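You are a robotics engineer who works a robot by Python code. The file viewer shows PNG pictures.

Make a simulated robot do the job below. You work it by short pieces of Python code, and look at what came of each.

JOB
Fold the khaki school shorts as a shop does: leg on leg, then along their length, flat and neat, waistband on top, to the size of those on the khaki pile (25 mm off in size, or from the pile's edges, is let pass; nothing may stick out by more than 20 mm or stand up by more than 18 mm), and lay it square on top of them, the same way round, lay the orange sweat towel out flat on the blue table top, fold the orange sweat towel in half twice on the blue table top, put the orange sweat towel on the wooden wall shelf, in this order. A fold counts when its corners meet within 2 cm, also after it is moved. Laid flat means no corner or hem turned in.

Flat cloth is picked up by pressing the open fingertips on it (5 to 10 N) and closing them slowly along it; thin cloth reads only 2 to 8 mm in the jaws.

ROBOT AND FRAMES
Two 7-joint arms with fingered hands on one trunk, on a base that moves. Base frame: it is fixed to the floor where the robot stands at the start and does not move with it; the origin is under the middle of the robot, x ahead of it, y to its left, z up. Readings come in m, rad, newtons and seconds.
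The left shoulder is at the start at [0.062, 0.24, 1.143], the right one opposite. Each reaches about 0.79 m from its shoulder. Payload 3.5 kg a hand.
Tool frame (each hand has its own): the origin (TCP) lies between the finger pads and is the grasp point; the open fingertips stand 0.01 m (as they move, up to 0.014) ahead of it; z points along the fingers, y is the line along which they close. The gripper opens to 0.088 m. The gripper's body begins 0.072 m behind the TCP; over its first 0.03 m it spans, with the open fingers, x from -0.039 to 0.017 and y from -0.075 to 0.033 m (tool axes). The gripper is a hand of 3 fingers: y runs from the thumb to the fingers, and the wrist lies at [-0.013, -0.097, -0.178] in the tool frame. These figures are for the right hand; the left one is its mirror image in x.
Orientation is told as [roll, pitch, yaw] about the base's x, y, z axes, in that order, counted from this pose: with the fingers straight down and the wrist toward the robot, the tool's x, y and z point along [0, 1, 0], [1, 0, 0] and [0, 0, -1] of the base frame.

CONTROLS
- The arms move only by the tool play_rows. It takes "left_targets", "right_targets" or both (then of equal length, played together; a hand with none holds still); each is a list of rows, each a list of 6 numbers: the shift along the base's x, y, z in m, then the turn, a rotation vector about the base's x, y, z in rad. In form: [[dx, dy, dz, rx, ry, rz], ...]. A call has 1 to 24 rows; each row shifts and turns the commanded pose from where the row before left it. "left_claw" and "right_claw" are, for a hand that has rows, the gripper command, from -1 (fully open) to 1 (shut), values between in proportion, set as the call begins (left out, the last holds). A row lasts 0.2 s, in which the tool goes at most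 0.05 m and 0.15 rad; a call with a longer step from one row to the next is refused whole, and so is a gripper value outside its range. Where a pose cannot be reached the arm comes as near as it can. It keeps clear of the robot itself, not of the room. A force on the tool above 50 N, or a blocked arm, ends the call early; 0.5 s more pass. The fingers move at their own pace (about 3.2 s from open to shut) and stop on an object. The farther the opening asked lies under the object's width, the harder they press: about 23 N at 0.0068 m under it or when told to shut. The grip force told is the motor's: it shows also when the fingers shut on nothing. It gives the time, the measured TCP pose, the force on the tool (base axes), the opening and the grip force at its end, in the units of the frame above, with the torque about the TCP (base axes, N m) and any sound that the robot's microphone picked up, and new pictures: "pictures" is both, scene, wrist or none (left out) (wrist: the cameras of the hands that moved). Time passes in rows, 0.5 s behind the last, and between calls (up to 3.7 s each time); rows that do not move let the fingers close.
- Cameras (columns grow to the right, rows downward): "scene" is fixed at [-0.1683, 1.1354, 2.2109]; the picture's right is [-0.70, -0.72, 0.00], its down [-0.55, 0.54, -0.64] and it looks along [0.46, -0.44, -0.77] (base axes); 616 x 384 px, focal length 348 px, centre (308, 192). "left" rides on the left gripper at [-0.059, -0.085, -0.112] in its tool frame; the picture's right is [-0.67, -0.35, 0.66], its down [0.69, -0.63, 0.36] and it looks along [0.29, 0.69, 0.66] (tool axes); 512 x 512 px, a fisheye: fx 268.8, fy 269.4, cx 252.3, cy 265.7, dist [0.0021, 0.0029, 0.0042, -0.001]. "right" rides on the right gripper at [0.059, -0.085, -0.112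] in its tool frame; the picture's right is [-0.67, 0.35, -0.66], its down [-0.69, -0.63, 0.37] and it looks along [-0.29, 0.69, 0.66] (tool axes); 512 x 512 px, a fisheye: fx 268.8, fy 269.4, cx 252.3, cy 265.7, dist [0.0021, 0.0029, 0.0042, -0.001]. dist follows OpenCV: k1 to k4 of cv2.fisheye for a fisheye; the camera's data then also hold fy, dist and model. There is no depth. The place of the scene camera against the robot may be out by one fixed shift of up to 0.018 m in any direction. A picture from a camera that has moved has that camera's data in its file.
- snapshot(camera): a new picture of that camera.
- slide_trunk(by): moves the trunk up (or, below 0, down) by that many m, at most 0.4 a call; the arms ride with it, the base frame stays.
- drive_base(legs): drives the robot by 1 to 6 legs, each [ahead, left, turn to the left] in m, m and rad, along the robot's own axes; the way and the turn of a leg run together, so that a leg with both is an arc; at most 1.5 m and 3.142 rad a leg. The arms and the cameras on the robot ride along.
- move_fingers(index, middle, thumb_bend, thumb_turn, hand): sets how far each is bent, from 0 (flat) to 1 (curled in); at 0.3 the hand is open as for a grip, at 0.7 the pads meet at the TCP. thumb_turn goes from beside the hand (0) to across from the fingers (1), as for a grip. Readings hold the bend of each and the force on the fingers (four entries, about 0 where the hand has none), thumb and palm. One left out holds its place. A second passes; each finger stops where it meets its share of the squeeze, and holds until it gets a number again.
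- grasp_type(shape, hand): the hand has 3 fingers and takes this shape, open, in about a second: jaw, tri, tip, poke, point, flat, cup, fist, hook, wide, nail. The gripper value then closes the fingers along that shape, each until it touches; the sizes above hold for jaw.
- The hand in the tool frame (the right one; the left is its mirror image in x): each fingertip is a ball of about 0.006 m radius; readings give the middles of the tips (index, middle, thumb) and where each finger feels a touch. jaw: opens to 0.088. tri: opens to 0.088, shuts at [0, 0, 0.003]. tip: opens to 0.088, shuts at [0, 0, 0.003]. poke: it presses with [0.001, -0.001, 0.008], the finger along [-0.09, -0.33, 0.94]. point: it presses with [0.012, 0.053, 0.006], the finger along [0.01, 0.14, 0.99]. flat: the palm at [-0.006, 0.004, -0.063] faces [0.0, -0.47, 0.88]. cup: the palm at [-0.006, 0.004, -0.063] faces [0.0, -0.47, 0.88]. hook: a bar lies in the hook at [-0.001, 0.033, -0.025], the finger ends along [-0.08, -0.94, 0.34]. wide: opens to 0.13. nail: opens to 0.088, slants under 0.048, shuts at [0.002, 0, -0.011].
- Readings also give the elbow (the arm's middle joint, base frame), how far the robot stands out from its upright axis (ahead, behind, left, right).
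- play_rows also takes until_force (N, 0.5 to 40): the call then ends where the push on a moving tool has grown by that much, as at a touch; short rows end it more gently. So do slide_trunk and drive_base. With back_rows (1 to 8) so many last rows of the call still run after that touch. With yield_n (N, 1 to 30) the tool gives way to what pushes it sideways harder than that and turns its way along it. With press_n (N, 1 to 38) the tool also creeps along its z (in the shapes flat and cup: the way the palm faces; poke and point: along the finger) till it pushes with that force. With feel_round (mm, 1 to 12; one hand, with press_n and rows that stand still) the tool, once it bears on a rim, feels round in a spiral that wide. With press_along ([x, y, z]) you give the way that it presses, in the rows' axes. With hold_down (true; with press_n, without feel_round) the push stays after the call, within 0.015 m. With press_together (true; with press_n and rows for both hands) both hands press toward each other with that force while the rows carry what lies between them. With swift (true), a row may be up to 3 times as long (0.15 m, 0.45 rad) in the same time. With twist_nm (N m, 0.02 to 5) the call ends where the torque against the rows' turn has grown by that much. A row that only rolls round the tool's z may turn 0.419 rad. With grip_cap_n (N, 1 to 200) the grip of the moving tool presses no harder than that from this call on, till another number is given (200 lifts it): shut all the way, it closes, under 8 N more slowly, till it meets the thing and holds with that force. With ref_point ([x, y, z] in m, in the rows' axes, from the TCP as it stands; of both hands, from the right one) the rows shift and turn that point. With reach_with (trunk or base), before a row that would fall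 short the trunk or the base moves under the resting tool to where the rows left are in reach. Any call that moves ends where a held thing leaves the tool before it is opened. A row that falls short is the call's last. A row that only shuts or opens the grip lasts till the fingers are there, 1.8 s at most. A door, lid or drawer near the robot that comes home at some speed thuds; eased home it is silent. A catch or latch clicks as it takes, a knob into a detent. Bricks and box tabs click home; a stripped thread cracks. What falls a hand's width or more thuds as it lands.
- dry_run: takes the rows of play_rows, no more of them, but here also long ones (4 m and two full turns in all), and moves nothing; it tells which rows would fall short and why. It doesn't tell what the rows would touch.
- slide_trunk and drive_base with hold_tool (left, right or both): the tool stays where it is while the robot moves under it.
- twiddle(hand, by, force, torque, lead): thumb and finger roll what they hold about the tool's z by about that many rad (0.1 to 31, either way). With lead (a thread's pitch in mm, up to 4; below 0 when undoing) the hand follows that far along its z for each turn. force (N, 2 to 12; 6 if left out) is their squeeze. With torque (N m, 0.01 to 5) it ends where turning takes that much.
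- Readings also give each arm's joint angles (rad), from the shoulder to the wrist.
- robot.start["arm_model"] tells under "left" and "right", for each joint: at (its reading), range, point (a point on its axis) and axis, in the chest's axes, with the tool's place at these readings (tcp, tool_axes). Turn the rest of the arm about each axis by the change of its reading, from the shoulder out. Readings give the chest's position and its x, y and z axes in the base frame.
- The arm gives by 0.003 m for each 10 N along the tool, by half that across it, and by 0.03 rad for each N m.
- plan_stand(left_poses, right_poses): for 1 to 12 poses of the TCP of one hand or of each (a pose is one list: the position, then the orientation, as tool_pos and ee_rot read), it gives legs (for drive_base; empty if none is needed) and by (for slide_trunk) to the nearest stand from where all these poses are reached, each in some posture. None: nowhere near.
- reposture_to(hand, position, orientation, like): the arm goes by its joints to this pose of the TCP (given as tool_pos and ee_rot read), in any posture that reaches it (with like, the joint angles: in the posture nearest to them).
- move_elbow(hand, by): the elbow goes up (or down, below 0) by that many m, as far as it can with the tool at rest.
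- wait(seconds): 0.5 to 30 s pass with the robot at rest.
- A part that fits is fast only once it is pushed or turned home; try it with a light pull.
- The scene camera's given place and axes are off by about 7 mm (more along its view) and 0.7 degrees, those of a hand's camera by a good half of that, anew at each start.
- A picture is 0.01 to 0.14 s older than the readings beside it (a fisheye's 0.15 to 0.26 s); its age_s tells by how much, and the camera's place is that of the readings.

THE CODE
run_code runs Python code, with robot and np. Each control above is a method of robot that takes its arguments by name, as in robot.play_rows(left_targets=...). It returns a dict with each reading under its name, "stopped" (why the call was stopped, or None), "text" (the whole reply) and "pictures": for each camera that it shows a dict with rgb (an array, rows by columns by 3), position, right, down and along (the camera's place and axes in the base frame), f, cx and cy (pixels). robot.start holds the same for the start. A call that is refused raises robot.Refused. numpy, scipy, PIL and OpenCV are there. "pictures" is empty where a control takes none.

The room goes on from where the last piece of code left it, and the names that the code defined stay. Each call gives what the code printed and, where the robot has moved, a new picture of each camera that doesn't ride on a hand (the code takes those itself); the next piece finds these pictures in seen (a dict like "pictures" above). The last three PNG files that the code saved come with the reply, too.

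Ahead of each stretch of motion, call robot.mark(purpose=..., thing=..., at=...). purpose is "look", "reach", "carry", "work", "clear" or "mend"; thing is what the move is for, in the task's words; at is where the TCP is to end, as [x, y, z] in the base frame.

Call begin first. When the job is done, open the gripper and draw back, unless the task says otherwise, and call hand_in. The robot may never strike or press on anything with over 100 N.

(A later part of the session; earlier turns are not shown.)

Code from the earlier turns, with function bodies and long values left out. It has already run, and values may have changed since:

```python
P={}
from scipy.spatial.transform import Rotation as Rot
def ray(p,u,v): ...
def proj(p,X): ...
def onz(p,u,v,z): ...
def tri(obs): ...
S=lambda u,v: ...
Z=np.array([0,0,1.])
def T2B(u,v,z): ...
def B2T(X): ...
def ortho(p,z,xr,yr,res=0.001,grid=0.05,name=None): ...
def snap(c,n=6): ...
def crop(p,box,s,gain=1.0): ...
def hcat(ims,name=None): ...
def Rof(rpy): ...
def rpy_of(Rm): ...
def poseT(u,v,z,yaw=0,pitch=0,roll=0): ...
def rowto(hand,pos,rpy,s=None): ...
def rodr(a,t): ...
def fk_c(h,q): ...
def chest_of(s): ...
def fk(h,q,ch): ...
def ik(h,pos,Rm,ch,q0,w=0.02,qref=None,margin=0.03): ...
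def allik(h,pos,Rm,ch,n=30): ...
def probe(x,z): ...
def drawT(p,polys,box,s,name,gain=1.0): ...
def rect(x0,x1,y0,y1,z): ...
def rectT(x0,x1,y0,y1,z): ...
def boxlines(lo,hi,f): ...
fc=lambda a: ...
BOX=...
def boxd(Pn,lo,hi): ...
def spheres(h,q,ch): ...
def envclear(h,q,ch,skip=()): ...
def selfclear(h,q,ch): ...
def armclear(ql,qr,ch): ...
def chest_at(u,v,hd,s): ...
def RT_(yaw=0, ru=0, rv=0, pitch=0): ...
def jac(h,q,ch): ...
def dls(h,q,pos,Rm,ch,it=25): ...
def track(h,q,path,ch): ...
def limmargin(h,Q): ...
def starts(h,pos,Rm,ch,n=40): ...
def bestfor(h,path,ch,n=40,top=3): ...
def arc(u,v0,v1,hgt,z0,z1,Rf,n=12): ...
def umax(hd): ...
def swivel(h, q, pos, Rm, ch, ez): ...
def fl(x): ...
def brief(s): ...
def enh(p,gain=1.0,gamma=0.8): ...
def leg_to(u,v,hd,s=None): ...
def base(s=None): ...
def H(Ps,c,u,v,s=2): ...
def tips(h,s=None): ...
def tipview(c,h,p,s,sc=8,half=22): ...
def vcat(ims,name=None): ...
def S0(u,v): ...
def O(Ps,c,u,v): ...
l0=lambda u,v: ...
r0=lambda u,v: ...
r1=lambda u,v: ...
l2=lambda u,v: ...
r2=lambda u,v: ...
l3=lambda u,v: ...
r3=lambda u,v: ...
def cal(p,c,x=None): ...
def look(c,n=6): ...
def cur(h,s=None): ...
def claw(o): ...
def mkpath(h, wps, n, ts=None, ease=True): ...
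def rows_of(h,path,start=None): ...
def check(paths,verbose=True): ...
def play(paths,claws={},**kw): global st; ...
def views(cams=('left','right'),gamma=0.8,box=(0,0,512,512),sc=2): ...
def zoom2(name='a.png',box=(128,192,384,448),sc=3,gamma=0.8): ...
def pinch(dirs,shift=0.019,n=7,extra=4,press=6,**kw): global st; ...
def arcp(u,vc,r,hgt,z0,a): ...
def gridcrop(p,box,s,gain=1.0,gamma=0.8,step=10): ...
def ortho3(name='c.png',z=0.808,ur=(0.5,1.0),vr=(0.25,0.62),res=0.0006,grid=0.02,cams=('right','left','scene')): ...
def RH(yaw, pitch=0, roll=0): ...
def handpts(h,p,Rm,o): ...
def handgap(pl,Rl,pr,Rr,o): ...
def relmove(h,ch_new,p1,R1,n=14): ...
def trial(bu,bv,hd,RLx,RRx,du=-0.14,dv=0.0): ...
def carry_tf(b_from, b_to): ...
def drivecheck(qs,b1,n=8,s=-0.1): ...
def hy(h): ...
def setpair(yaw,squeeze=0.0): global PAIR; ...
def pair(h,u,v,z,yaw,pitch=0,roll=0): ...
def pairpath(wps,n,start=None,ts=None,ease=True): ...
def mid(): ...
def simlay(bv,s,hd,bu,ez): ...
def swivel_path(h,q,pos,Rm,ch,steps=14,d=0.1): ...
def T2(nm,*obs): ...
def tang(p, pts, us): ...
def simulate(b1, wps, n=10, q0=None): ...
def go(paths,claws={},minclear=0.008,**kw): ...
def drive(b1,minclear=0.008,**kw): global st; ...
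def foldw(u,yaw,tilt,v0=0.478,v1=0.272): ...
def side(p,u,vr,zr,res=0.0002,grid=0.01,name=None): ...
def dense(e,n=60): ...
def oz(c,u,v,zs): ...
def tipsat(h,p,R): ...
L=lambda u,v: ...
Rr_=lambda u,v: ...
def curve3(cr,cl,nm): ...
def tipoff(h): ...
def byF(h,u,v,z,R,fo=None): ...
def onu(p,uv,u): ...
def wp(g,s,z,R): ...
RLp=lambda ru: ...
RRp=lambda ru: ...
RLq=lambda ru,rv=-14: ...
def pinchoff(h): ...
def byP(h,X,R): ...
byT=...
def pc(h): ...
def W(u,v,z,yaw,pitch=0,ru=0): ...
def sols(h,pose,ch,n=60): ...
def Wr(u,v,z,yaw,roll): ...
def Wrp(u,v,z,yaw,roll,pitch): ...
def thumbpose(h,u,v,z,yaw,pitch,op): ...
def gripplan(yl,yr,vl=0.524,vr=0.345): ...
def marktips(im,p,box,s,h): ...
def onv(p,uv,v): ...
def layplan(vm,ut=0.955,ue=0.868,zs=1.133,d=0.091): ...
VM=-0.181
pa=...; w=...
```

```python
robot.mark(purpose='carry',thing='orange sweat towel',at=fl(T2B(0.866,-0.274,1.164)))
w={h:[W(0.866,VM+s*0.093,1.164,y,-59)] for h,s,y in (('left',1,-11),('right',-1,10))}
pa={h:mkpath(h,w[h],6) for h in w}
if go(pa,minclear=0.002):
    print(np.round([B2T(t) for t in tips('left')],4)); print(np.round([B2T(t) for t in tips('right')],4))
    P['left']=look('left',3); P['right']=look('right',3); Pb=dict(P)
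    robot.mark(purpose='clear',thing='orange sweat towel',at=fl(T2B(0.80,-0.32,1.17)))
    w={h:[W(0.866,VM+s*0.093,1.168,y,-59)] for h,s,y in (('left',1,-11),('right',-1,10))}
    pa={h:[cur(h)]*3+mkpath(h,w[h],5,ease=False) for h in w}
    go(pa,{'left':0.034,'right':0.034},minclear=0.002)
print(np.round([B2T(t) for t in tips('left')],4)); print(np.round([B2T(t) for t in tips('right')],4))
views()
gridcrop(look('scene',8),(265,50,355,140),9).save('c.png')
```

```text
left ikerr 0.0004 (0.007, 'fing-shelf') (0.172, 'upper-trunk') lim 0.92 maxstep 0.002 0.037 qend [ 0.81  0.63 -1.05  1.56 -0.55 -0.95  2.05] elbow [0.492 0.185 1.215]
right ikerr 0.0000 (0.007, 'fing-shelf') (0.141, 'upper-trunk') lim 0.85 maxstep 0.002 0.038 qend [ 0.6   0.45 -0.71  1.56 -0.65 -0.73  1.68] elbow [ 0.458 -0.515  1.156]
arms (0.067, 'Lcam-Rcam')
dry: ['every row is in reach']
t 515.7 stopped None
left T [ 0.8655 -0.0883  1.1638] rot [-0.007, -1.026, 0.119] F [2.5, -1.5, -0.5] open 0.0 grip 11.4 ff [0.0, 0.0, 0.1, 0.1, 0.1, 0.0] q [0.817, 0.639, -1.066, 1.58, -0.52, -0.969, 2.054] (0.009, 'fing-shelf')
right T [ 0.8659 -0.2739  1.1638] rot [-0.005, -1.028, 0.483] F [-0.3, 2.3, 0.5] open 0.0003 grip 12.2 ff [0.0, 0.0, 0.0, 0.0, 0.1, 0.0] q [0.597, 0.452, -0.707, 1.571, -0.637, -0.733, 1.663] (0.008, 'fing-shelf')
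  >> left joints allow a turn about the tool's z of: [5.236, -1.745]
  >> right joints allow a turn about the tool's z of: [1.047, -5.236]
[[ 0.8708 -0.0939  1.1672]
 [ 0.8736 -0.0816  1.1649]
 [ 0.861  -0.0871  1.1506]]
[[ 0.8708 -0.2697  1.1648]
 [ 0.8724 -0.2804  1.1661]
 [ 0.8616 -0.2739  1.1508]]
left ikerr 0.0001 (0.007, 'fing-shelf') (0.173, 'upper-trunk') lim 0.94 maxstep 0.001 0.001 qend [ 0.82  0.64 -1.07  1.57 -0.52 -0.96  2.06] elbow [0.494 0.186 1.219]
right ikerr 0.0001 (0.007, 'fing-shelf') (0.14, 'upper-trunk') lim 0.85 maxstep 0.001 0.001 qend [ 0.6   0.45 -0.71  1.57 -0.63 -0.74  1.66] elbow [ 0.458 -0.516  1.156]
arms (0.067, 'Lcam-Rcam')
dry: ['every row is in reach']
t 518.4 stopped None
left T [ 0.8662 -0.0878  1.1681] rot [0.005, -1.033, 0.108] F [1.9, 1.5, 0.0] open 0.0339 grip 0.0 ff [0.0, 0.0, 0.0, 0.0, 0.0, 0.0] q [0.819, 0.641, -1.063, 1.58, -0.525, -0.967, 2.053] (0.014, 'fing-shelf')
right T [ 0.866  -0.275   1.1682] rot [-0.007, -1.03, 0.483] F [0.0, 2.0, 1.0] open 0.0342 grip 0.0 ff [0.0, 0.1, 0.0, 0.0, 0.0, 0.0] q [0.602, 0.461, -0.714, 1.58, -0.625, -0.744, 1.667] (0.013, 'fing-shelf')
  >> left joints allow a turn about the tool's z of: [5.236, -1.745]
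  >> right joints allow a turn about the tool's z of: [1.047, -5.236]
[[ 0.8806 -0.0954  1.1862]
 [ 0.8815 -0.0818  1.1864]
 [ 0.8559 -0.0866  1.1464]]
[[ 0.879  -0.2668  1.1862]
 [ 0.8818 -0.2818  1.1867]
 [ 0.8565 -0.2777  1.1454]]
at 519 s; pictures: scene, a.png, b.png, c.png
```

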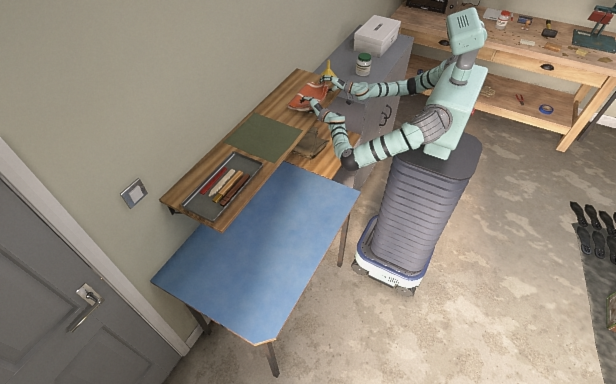

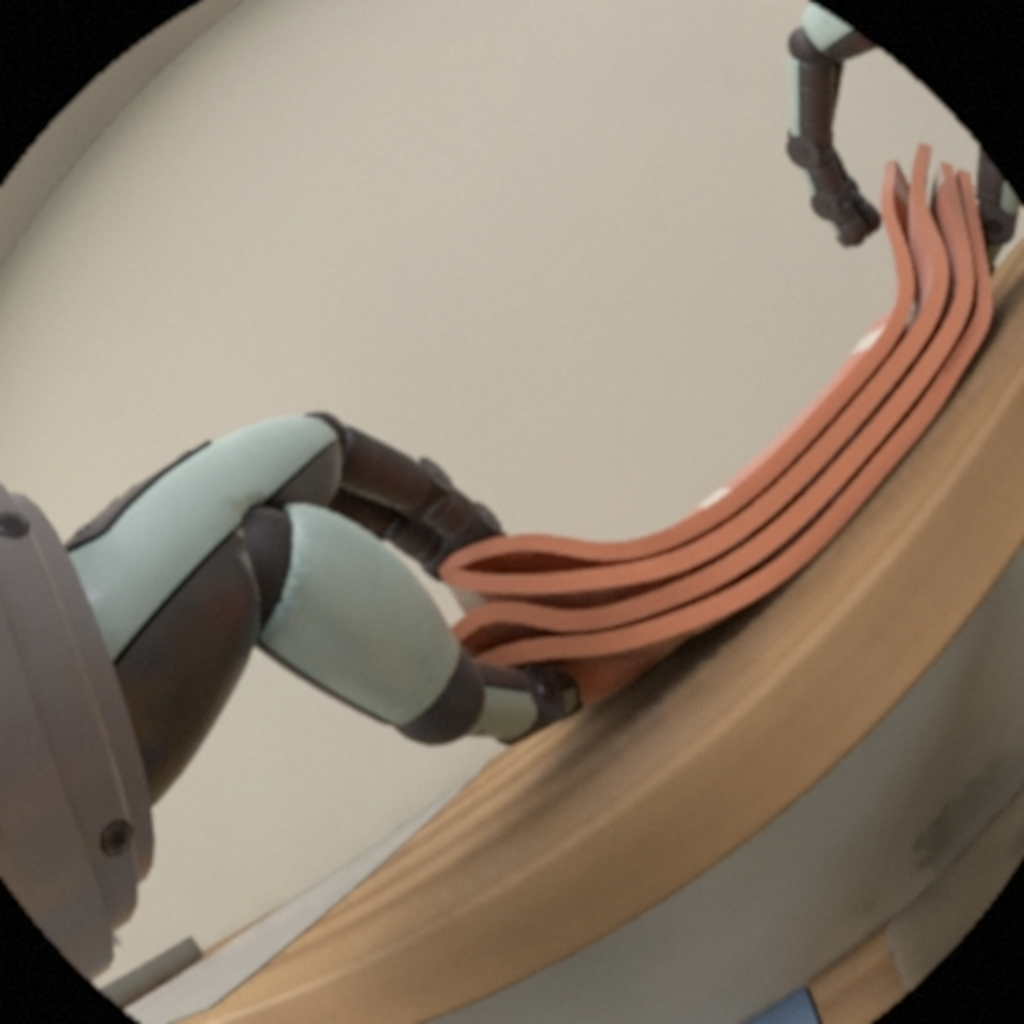

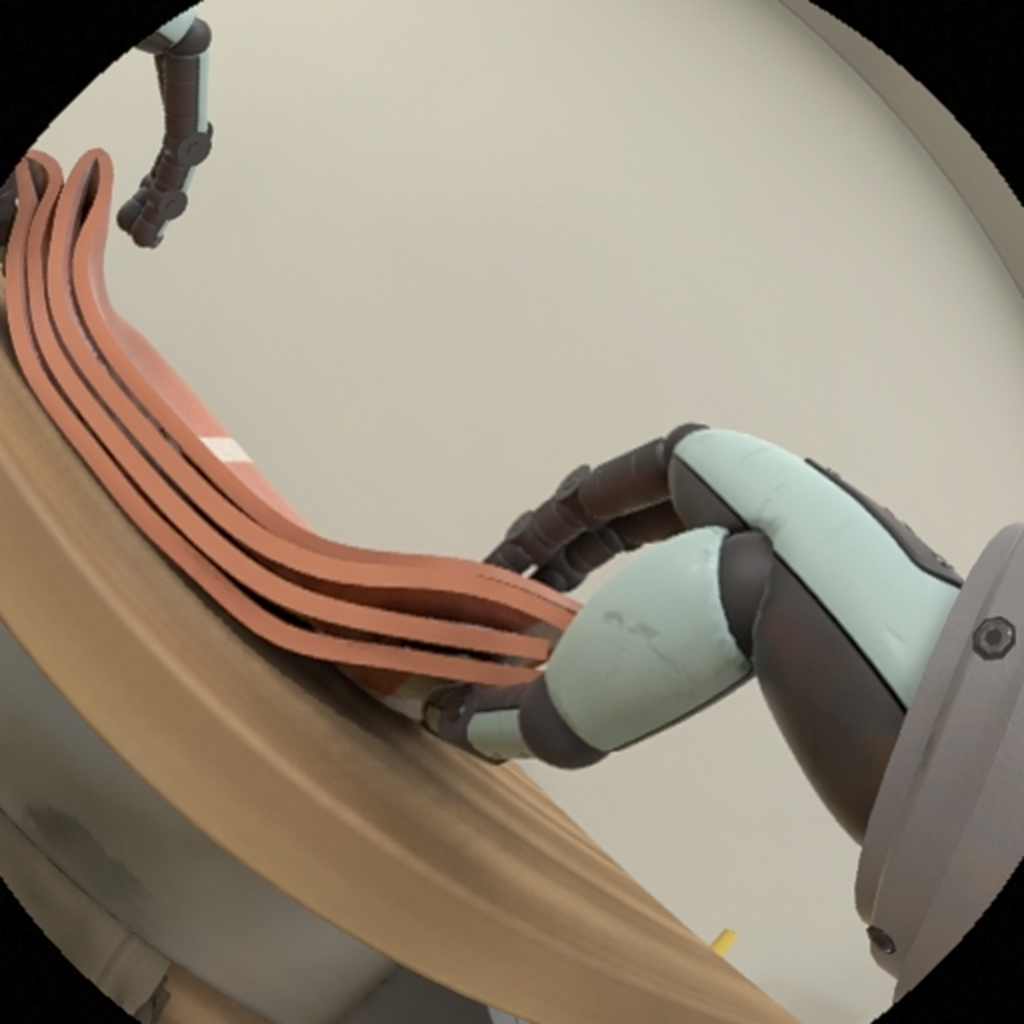

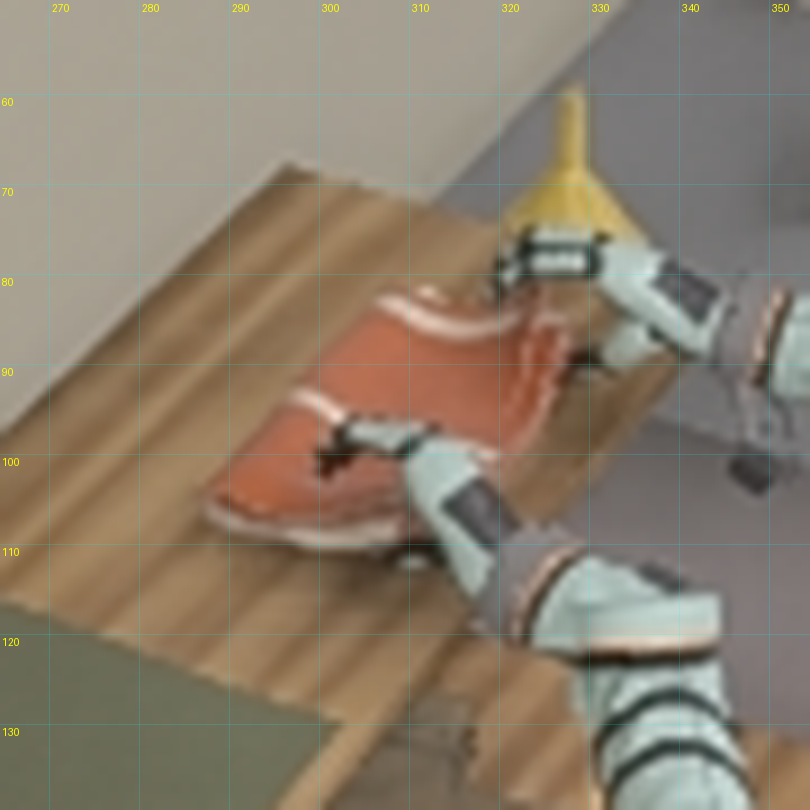

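```python
w={h:[W(0.858,VM+s*0.110,1.166,y,-59),W(0.838,VM+s*0.128,1.166,y,-59),W(0.805,VM+s*0.136,1.178,y,-54),W(0.785,VM+s*0.136,1.205,y,-42)] for h,s,y in (('left',1,-11),('right',-1,10))}
pa={h:mkpath(h,w[h],16,ts=[0.25,0.5,0.75,1.0]) for h in w}
robot.mark(purpose='clear',thing='orange sweat towel',at=fl(w['right'][-1][0]))
go(pa,minclear=0.002)
print(np.round([B2T(t) for t in tips('left')],4)); print(np.round([B2T(t) for t in tips('right')],4))
views()
gridcrop(look('scene',8),(265,50,355,140),9).save('c.png')
```

```text
left ikerr 0.0002 (0.009, 'fing-shelf') (0.174, 'upper-trunk') lim 0.44 maxstep 0.013 0.052 qend [ 0.84  0.96 -1.02  2.07  0.2  -1.2   1.76] elbow [0.47  0.26  1.277]
right ikerr 0.0003 (0.009, 'fing-shelf') (0.143, 'upper-trunk') lim 0.45 maxstep 0.013 0.052 qend [ 0.59  0.74 -0.68  2.07  0.22 -1.2   1.38] elbow [ 0.445 -0.593  1.197]
arms (0.073, 'Lcam-Rcam')
dry: ['every row is in reach']
t 522.2 stopped None
left T [ 0.785  -0.0451  1.2042] rot [-0.004, -0.74, 0.115] F [0.9, 0.2, 1.3] open 0.0336 grip 0.0 ff [0.1, 0.0, 0.1, 0.0, 0.0, 0.0] q [0.836, 0.951, -1.007, 2.079, 0.195, -1.208, 1.758] (0.088, 'fing-shelf')
right T [ 0.7848 -0.3167  1.2049] rot [0.002, -0.735, 0.475] F [1.3, 1.8, 1.6] open 0.0342 grip 0.0 ff [0.0, 0.1, 0.1, 0.0, 0.1, 0.1] q [0.585, 0.737, -0.667, 2.073, 0.225, -1.199, 1.374] (0.087, 'fing-shelf')
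  >> left joints allow a turn about the tool's z of: [5.411, -1.92]
  >> right joints allow a turn about the tool's z of: [1.396, -5.411]
[[ 0.8039 -0.0534  1.217 ]
 [ 0.805  -0.0399  1.2176]
 [ 0.769  -0.0429  1.1865]]
[[ 0.8024 -0.3078  1.218 ]
 [ 0.8053 -0.3228  1.2184]
 [ 0.7692 -0.3204  1.186 ]]
at 522 s; pictures: scene, a.png, b.png, c.png
```

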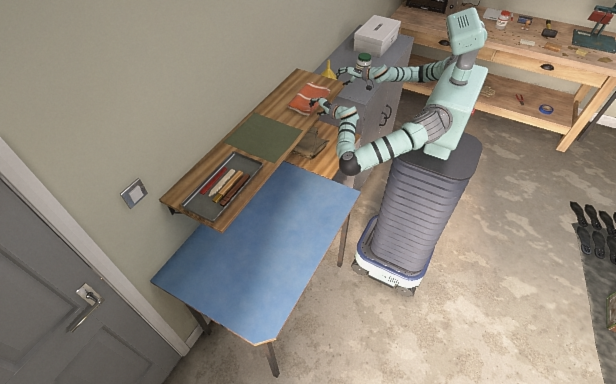

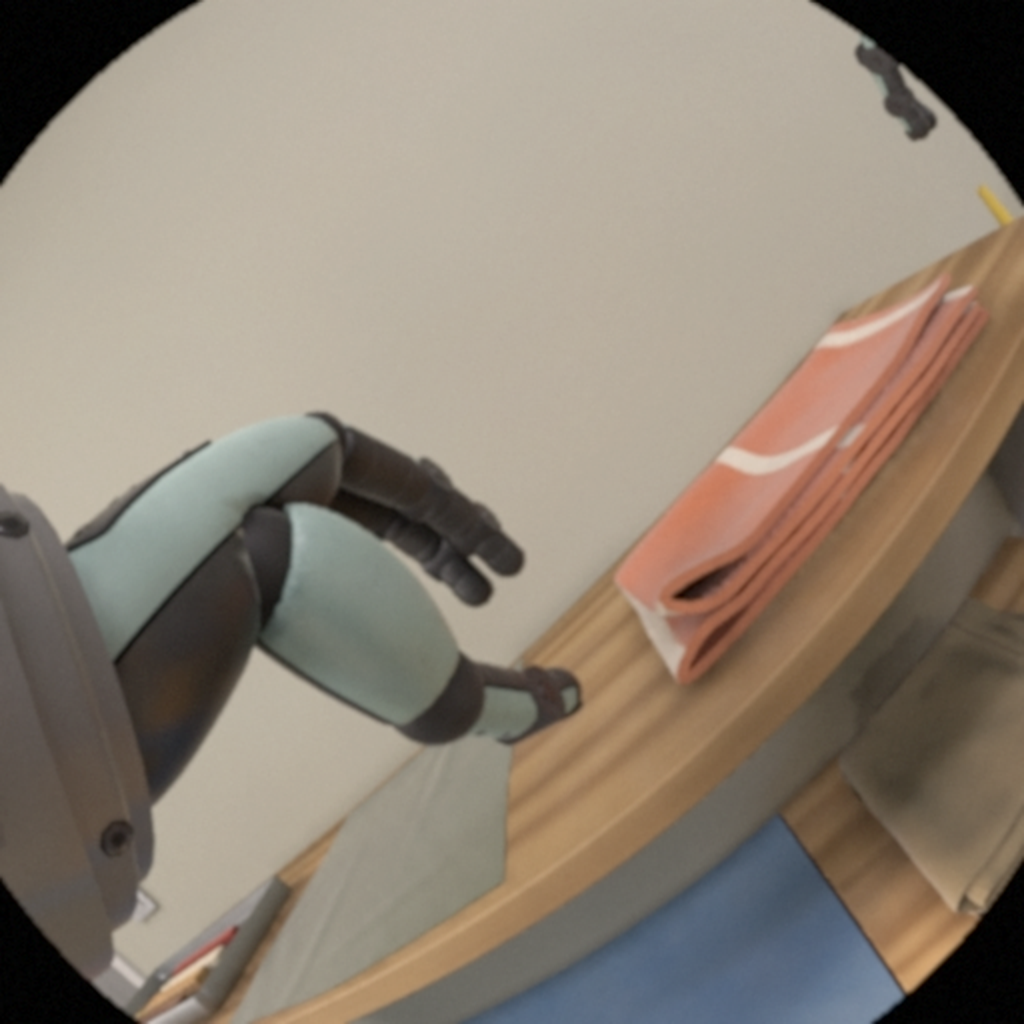

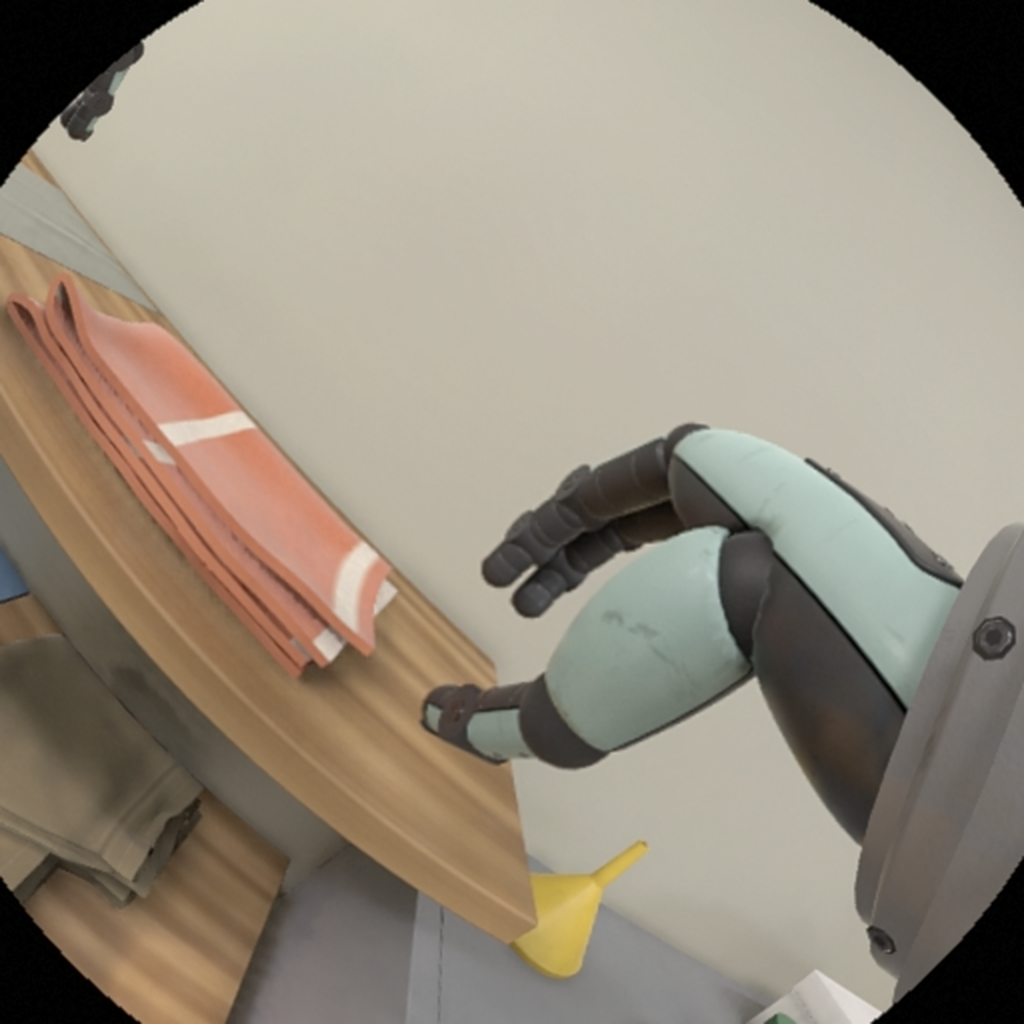

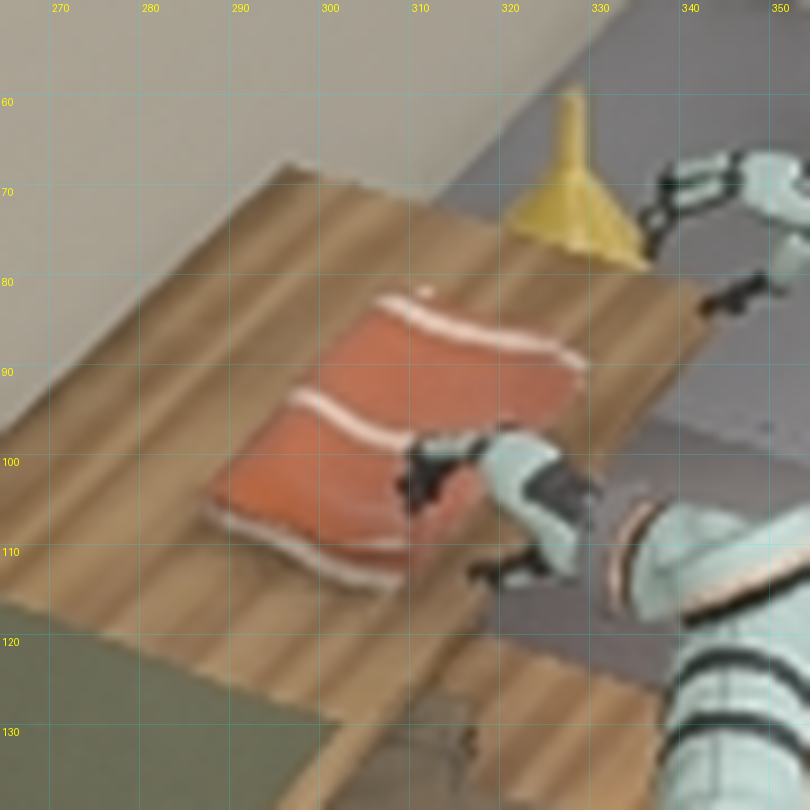

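```python
P['right']=look('right',12); P['left']=look('left',12)
hcat([gridcrop(P['right'],(130,270,210,350),11),gridcrop(P['left'],(440,125,505,190),13)],'a.png')
hcat([gridcrop(P['right'],(0,125,90,215),10),gridcrop(P['left'],(300,265,390,355),10)],'b.png')
ortho3('c.png',z=1.152,ur=(0.79,1.0),vr=(-0.33,-0.03),res=0.0005,grid=0.02)
```

```text
at 522 s; pictures: a.png, b.png, c.png
```

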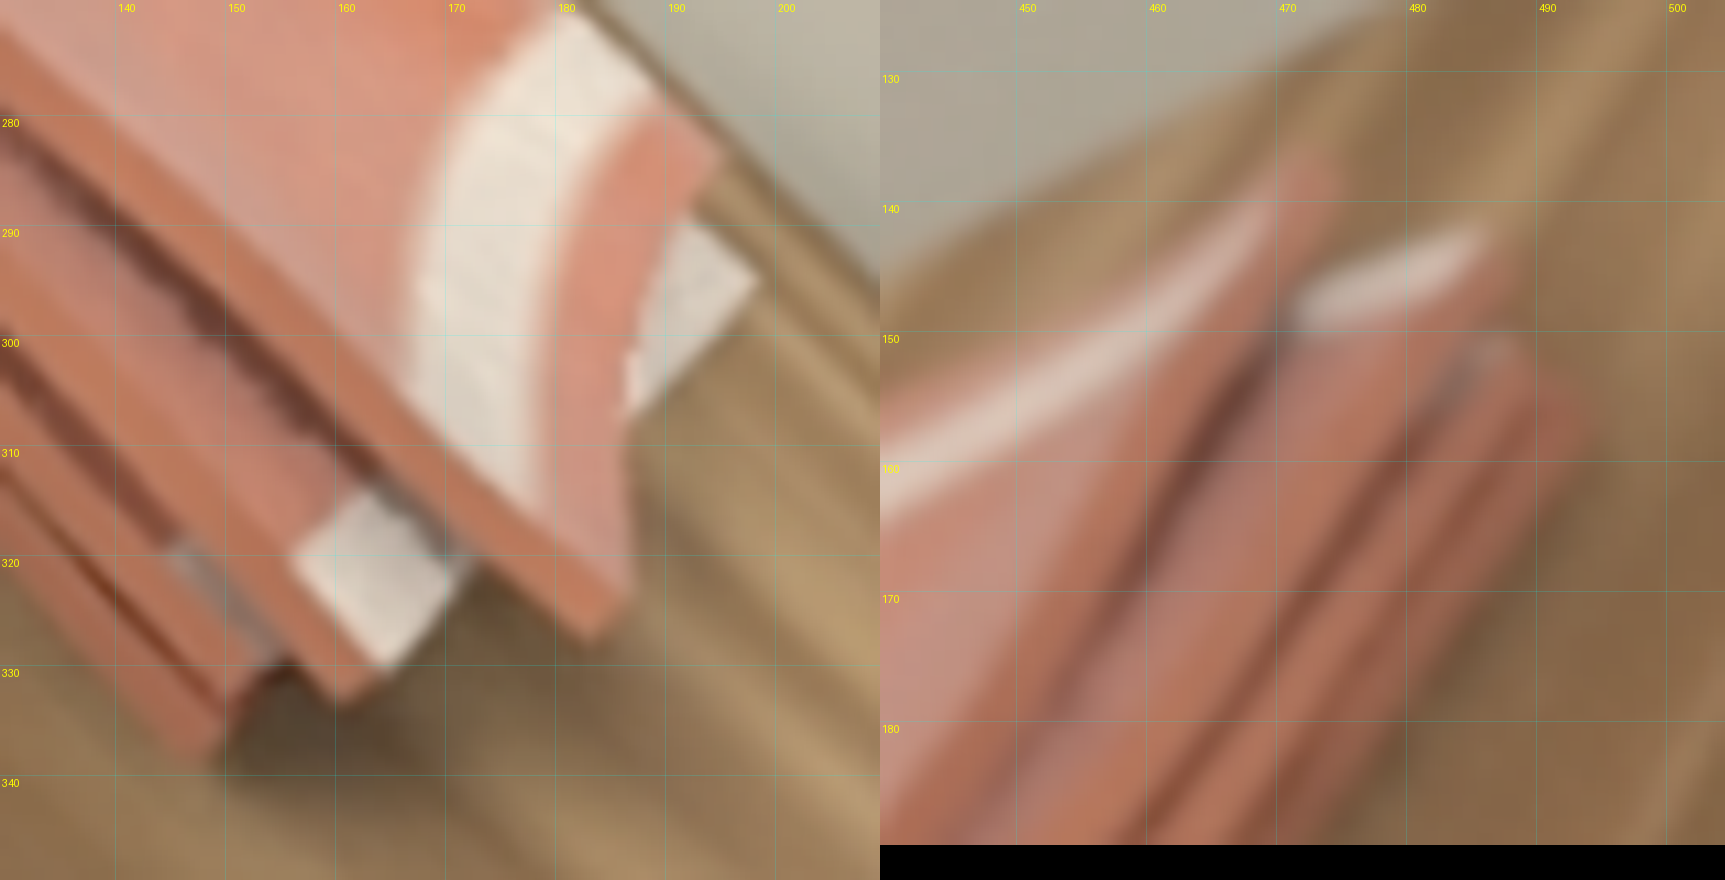

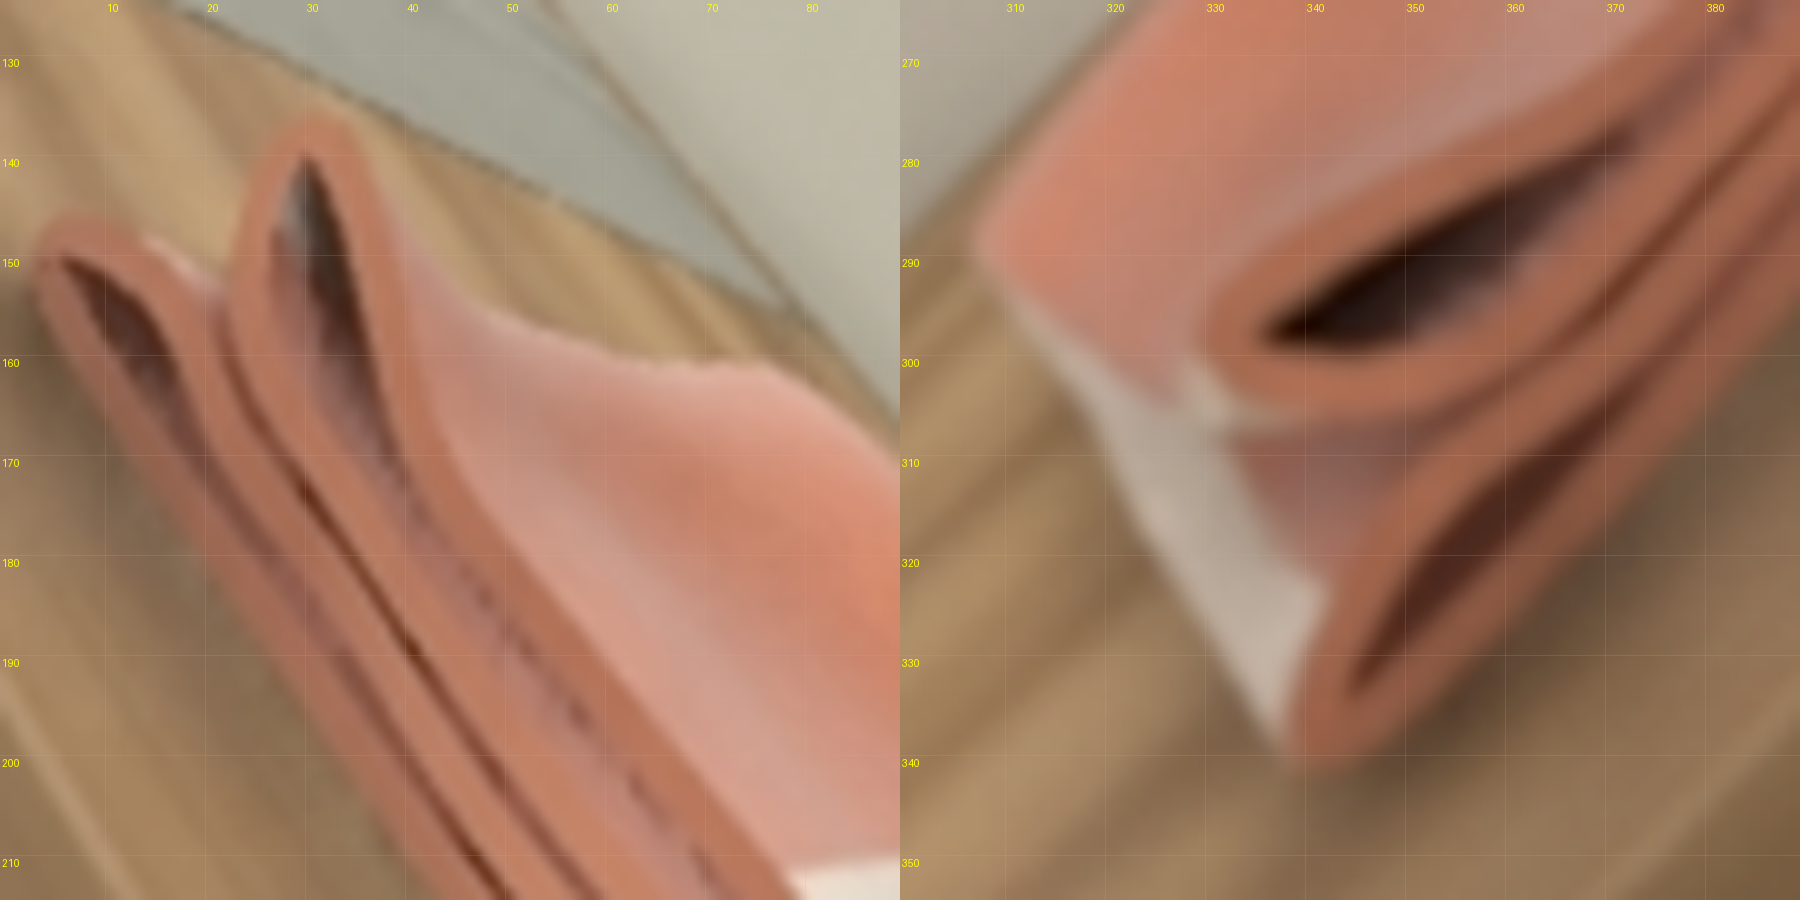

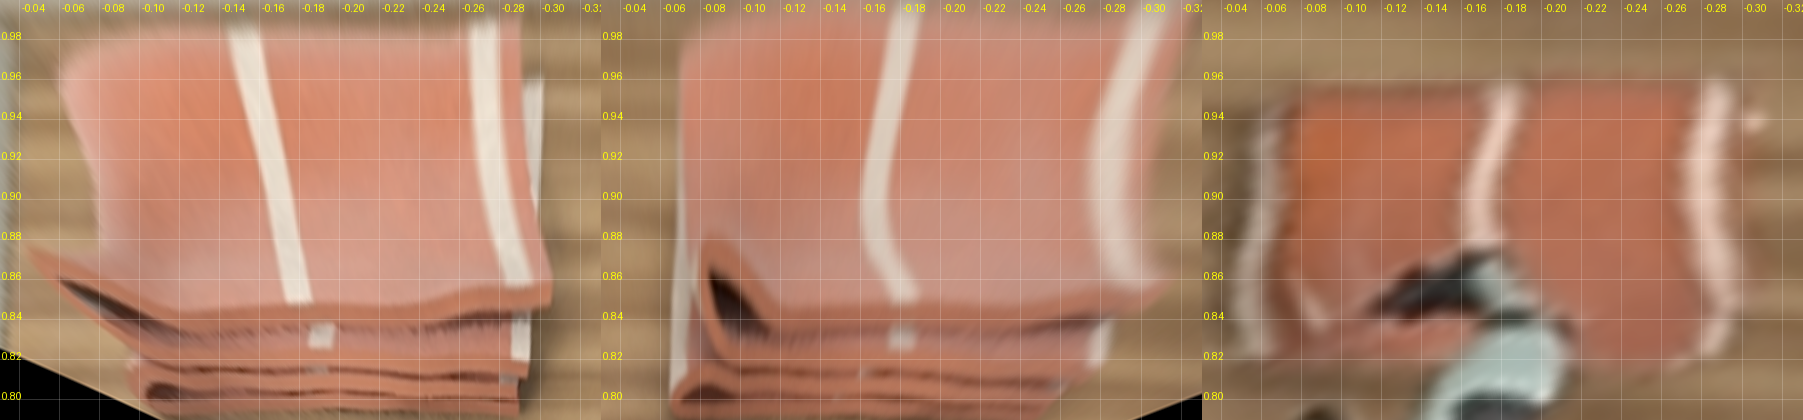

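```python
C4=T2('L4',Rr_(185,326),L(473.8,137.5))
C3=T2('L3',Rr_(162.5,332.3),L(487,144))
C2=T2('L2',Rr_(152,331.5),L(489.5,152))
C1=T2('L1',Rr_(148.5,337),L(493.5,157))
K2=T2('top crease',Rr_(31,137.5),L(332,298.5))
K1=T2('bottom crease',Rr_(4.5,148.5),L(341.5,338))
Cs=[C1,C2,C3,C4]
for i in range(4):
    for j in range(i+1,4): print('L%d-L%d plan %.4f 3d %.4f'%(i+1,j+1,np.linalg.norm((Cs[i]-Cs[j])[:2]),np.linalg.norm(Cs[i]-Cs[j])))
print('crease plan %.4f 3d %.4f'%(np.linalg.norm((K1-K2)[:2]),np.linalg.norm(K1-K2)))
```

```text
L4 [ 0.85  -0.305  1.153] [0.0005 0.0005]
L3 [ 0.83  -0.295  1.145] [0.0001 0.0001]
L2 [ 0.829 -0.289  1.139] [0.0006 0.0006]
L1 [ 0.829 -0.29   1.133] [0.001 0.001]
top crease [ 0.838 -0.081  1.163] [0.0002 0.0002]
bottom crease [ 0.831 -0.065  1.136] [0.0002 0.0002]
L1-L2 plan 0.0012 3d 0.0064
L1-L3 plan 0.0050 3d 0.0129
L1-L4 plan 0.0252 3d 0.0325
L2-L3 plan 0.0061 3d 0.0083
L2-L4 plan 0.0263 3d 0.0299
L3-L4 plan 0.0219 3d 0.0235
crease plan 0.0175 3d 0.0315
at 522 s; pictures: none, as the robot has not moved
```

```python
P['scene']=look('scene',6)
T2('funnel tip',H(P,'right',643,845),H(P,'left',984,189))
for nm,uv in (('jar lid',(364,57)),('jar foot',(362,73)),('box top near',(373,42)),('box top near2',(355,33))):
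    print(nm,[np.round(B2T(onz(P['scene'],uv[0],uv[1],z)),3).tolist() for z in (0.995,1.05,1.10,1.15)])
print([k for k in P['left'].keys()])
```

```text
funnel tip [ 0.981 -0.582  1.125] [0.0021 0.0021]
jar lid [[0.887, -0.942, 0.995], [0.855, -0.848, 1.05], [0.825, -0.762, 1.1], [0.796, -0.676, 1.15]]
jar foot [[0.823, -0.758, 0.995], [0.794, -0.672, 1.05], [0.767, -0.594, 1.1], [0.741, -0.516, 1.15]]
box top near [[0.91, -1.157, 0.995], [0.876, -1.053, 1.05], [0.846, -0.959, 1.1], [0.816, -0.864, 1.15]]
box top near2 [[1.073, -1.217, 0.995], [1.032, -1.11, 1.05], [0.995, -1.013, 1.1], [0.958, -0.916, 1.15]]
['position', 'right', 'down', 'along', 'f', 'cx', 'cy', 'fy', 'dist', 'model', 'age_s', 'rgb']
at 522 s; pictures: none, as the robot has not moved
```

```python
BOX['shelf']=([0.793,-0.416,1.108],[1.1,0.67,1.132]); BOX['jar']=([0.78,-0.81,0.99],[0.87,-0.71,1.11]); BOX['funnel']=([0.92,-0.65,0.99],[1.04,-0.52,1.13])
def camat(h,p,R):
    p0,R0=cur(h); q=dict(P[h]); M=R@R0.T
    q['position']=p+M@(np.array(P[h]['position'])-p0)
    for k in ('right','down','along'): q[k]=M@np.array(P[h][k])
    return q
for yr in (45,55,65):
  for pt in (-42,-50):
    pre=thumbpose('right',0.850,-0.325,1.146,yr,pt,0.024); sc=thumbpose('right',0.860,-0.302,1.140,yr,pt,0.024)
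    pull=thumbpose('right',0.828,-0.275,1.165,yr-10,pt,0.004)
    print(yr,pt,'corner px',np.round(proj(camat('right',*sc),C4)),np.round(proj(camat('right',*sc),C3)))
    Q=simulate(base(),{'right':[pre,sc,pull]},n=4)
for yl,rl,pl in ((0,0,-5),(0,-15,-5),(0,15,-5),(0,15,-15)):
    R=RT_(yl,0,0,pl)@Rot.from_euler('y',np.radians(rl)).as_matrix()
    p,R=byT('left',T2B(0.842,-0.069,1.146),R,0.066)
    print(yl,rl,pl,'TCP',np.round(B2T(p),3),'toolz',np.round(B2T(R[:,2]),2),'corner px',np.round(proj(camat('left',p,R),C4)))
    Q=simulate(base(),{'left':[(p+0.04*Z,R),(p,R)]},n=4)
```

```text
45 -42 corner px [239. 331.] [192. 321.]
right start [ 0.783 -0.318  1.206] ikerr 0.0004 (0.018, 'fing-shelf') (0.201, 'upper-trunk') lim 0.59 qend [ 0.81  0.82 -0.91  1.68  0.32 -0.4   1.04] elbow [ 0.481 -0.598  1.248]
45 -50 corner px [240. 328.] [196. 316.]
right start [ 0.783 -0.318  1.206] ikerr 0.0004 (0.011, 'fing-shelf') (0.19, 'upper-trunk') lim 0.59 qend [ 0.67  0.75 -0.78  1.67  0.02 -0.27  1.1 ] elbow [ 0.461 -0.589  1.21 ]
55 -42 corner px [236. 328.] [188. 312.]
right start [ 0.783 -0.318  1.206] ikerr 0.0001 (0.018, 'fing-shelf') (0.203, 'upper-trunk') lim 0.60 qend [ 0.97  0.91 -1.12  1.58  0.38 -0.07  0.95] elbow [ 0.496 -0.606  1.292]
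55 -50 corner px [237. 325.] [191. 309.]
right start [ 0.783 -0.318  1.206] ikerr 0.0002 (0.011, 'fing-shelf') (0.198, 'upper-trunk') lim 0.60 qend [ 0.79  0.83 -0.91  1.56  0.09  0.03  1.02] elbow [ 0.476 -0.601  1.244]
65 -42 corner px [234. 325.] [186. 306.]
right start [ 0.783 -0.318  1.206] ikerr 0.0002 (0.018, 'fing-shelf') (0.194, 'upper-trunk') lim 0.61 qend [ 1.14  0.94 -1.37  1.45  0.32  0.27  0.95] elbow [ 0.514 -0.599  1.331]
65 -50 corner px [235. 322.] [188. 304.]
right start [ 0.783 -0.318  1.206] ikerr 0.0002 (0.011, 'fing-shelf') (0.191, 'upper-trunk') lim 0.61 qend [ 0.93  0.87 -1.1   1.42  0.09  0.35  0.97] elbow [ 0.495 -0.6    1.278]
0 0 -5 TCP [ 0.881 -0.069  1.152] toolz [ 0.09 -0.   -1.  ] corner px [548.  60.]
left start [ 0.783 -0.047  1.207] ikerr 0.0003 (0.049, 'fing-shelf') (0.173, 'upper-trunk') lim 0.60 qend [ 1.26  0.6  -1.12  1.25  1.14 -1.31  1.36] elbow [0.559 0.14  1.328]
0 -15 -5 TCP [ 0.881 -0.069  1.152] toolz [ 0.08 -0.26 -0.96] corner px [541. 138.]
left start [ 0.783 -0.047  1.207] ikerr 0.0003 (0.047, 'fing-shelf') (0.184, 'upper-trunk') lim 0.60 qend [ 1.22  0.71 -1.13  1.29  1.22 -1.02  1.3 ] elbow [0.548 0.171 1.328]
0 15 -5 TCP [ 0.881 -0.07   1.152] toolz [ 0.08  0.26 -0.96] corner px [530. -36.]
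left start [ 0.783 -0.047  1.207] ikerr 0.0003 (0.047, 'fing-shelf') (0.159, 'upper-trunk') lim 0.61 qend [ 1.29  0.48 -1.13  1.16  1.07 -1.56  1.38] elbow [0.568 0.101 1.326]
0 15 -15 TCP [ 0.879 -0.07   1.159] toolz [ 0.25  0.26 -0.93] corner px [529. -34.]
left start [ 0.783 -0.047  1.207] ikerr 0.0003 (0.047, 'fing-shelf') (0.163, 'upper-trunk') lim 0.59 qend [ 1.21  0.52 -1.11  1.33  0.85 -1.57  1.51] elbow [0.56  0.12  1.307]
at 522 s; pictures: none, as the robot has not moved
```

```python
YR,PR=46,-42
w=[thumbpose('right',0.815,-0.338,1.168,30,PR,0.027),thumbpose('right',0.851,-0.319,1.144,YR,PR,0.027)]
pa={'right':mkpath('right',w,12)}
robot.mark(purpose='mend',thing='orange sweat towel',at=fl(w[-1][0]))
go(pa,{'right':0.027})
print(np.round([B2T(t) for t in tips('right')],4))
P['right']=look('right',10); P['left']=look('left',10)
b1=(150,260,290,390); b2=(440,95,512,190)
hcat([marktips(gridcrop(P['right'],b1,7),P['right'],b1,7,'right'),marktips(gridcrop(P['left'],b2,10),P['left'],b2,10,'right')],'a.png')
crop(enh(P['right']),(0,0,512,512),2).save('b.png')
```

```text
right ikerr 0.0001 (0.023, 'fing-shelf') (0.192, 'upper-trunk') lim 0.47 maxstep 0.010 0.071 qend [ 1.04  0.93 -1.25  1.39  0.31  0.18  0.97] elbow [ 0.504 -0.604  1.308]
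arms (0.158, 'Lcam-Rcam')
dry: ['every row is in reach']
t 525.0 stopped None
left T [ 0.7847 -0.045   1.2043] rot [0.005, -0.733, 0.11] F [1.6, 0.8, -0.5] open 0.0336 grip 0.1 ff [0.0, 0.0, 0.0, 0.0, 0.0, 0.0] q [0.84, 0.953, -1.009, 2.084, 0.209, -1.216, 1.751] (0.094, 'fing-shelf')
right T [ 0.8603 -0.3095  1.1589] rot [0.005, -0.74, 1.103] F [-0.6, 0.4, 1.2] open 0.0273 grip 0.1 ff [0.0, 0.0, 0.1, 0.0, 0.0, 0.0] q [1.025, 0.932, -1.222, 1.401, 0.274, 0.173, 0.99] (0.024, 'fing-shelf')
  >> right joints allow a turn about the tool's z of: [3.142, -4.712]
[[ 0.8682 -0.2942  1.1691]
 [ 0.8781 -0.3049  1.1695]
 [ 0.8508 -0.3192  1.1439]]
at 525 s; pictures: scene, a.png, b.png
```

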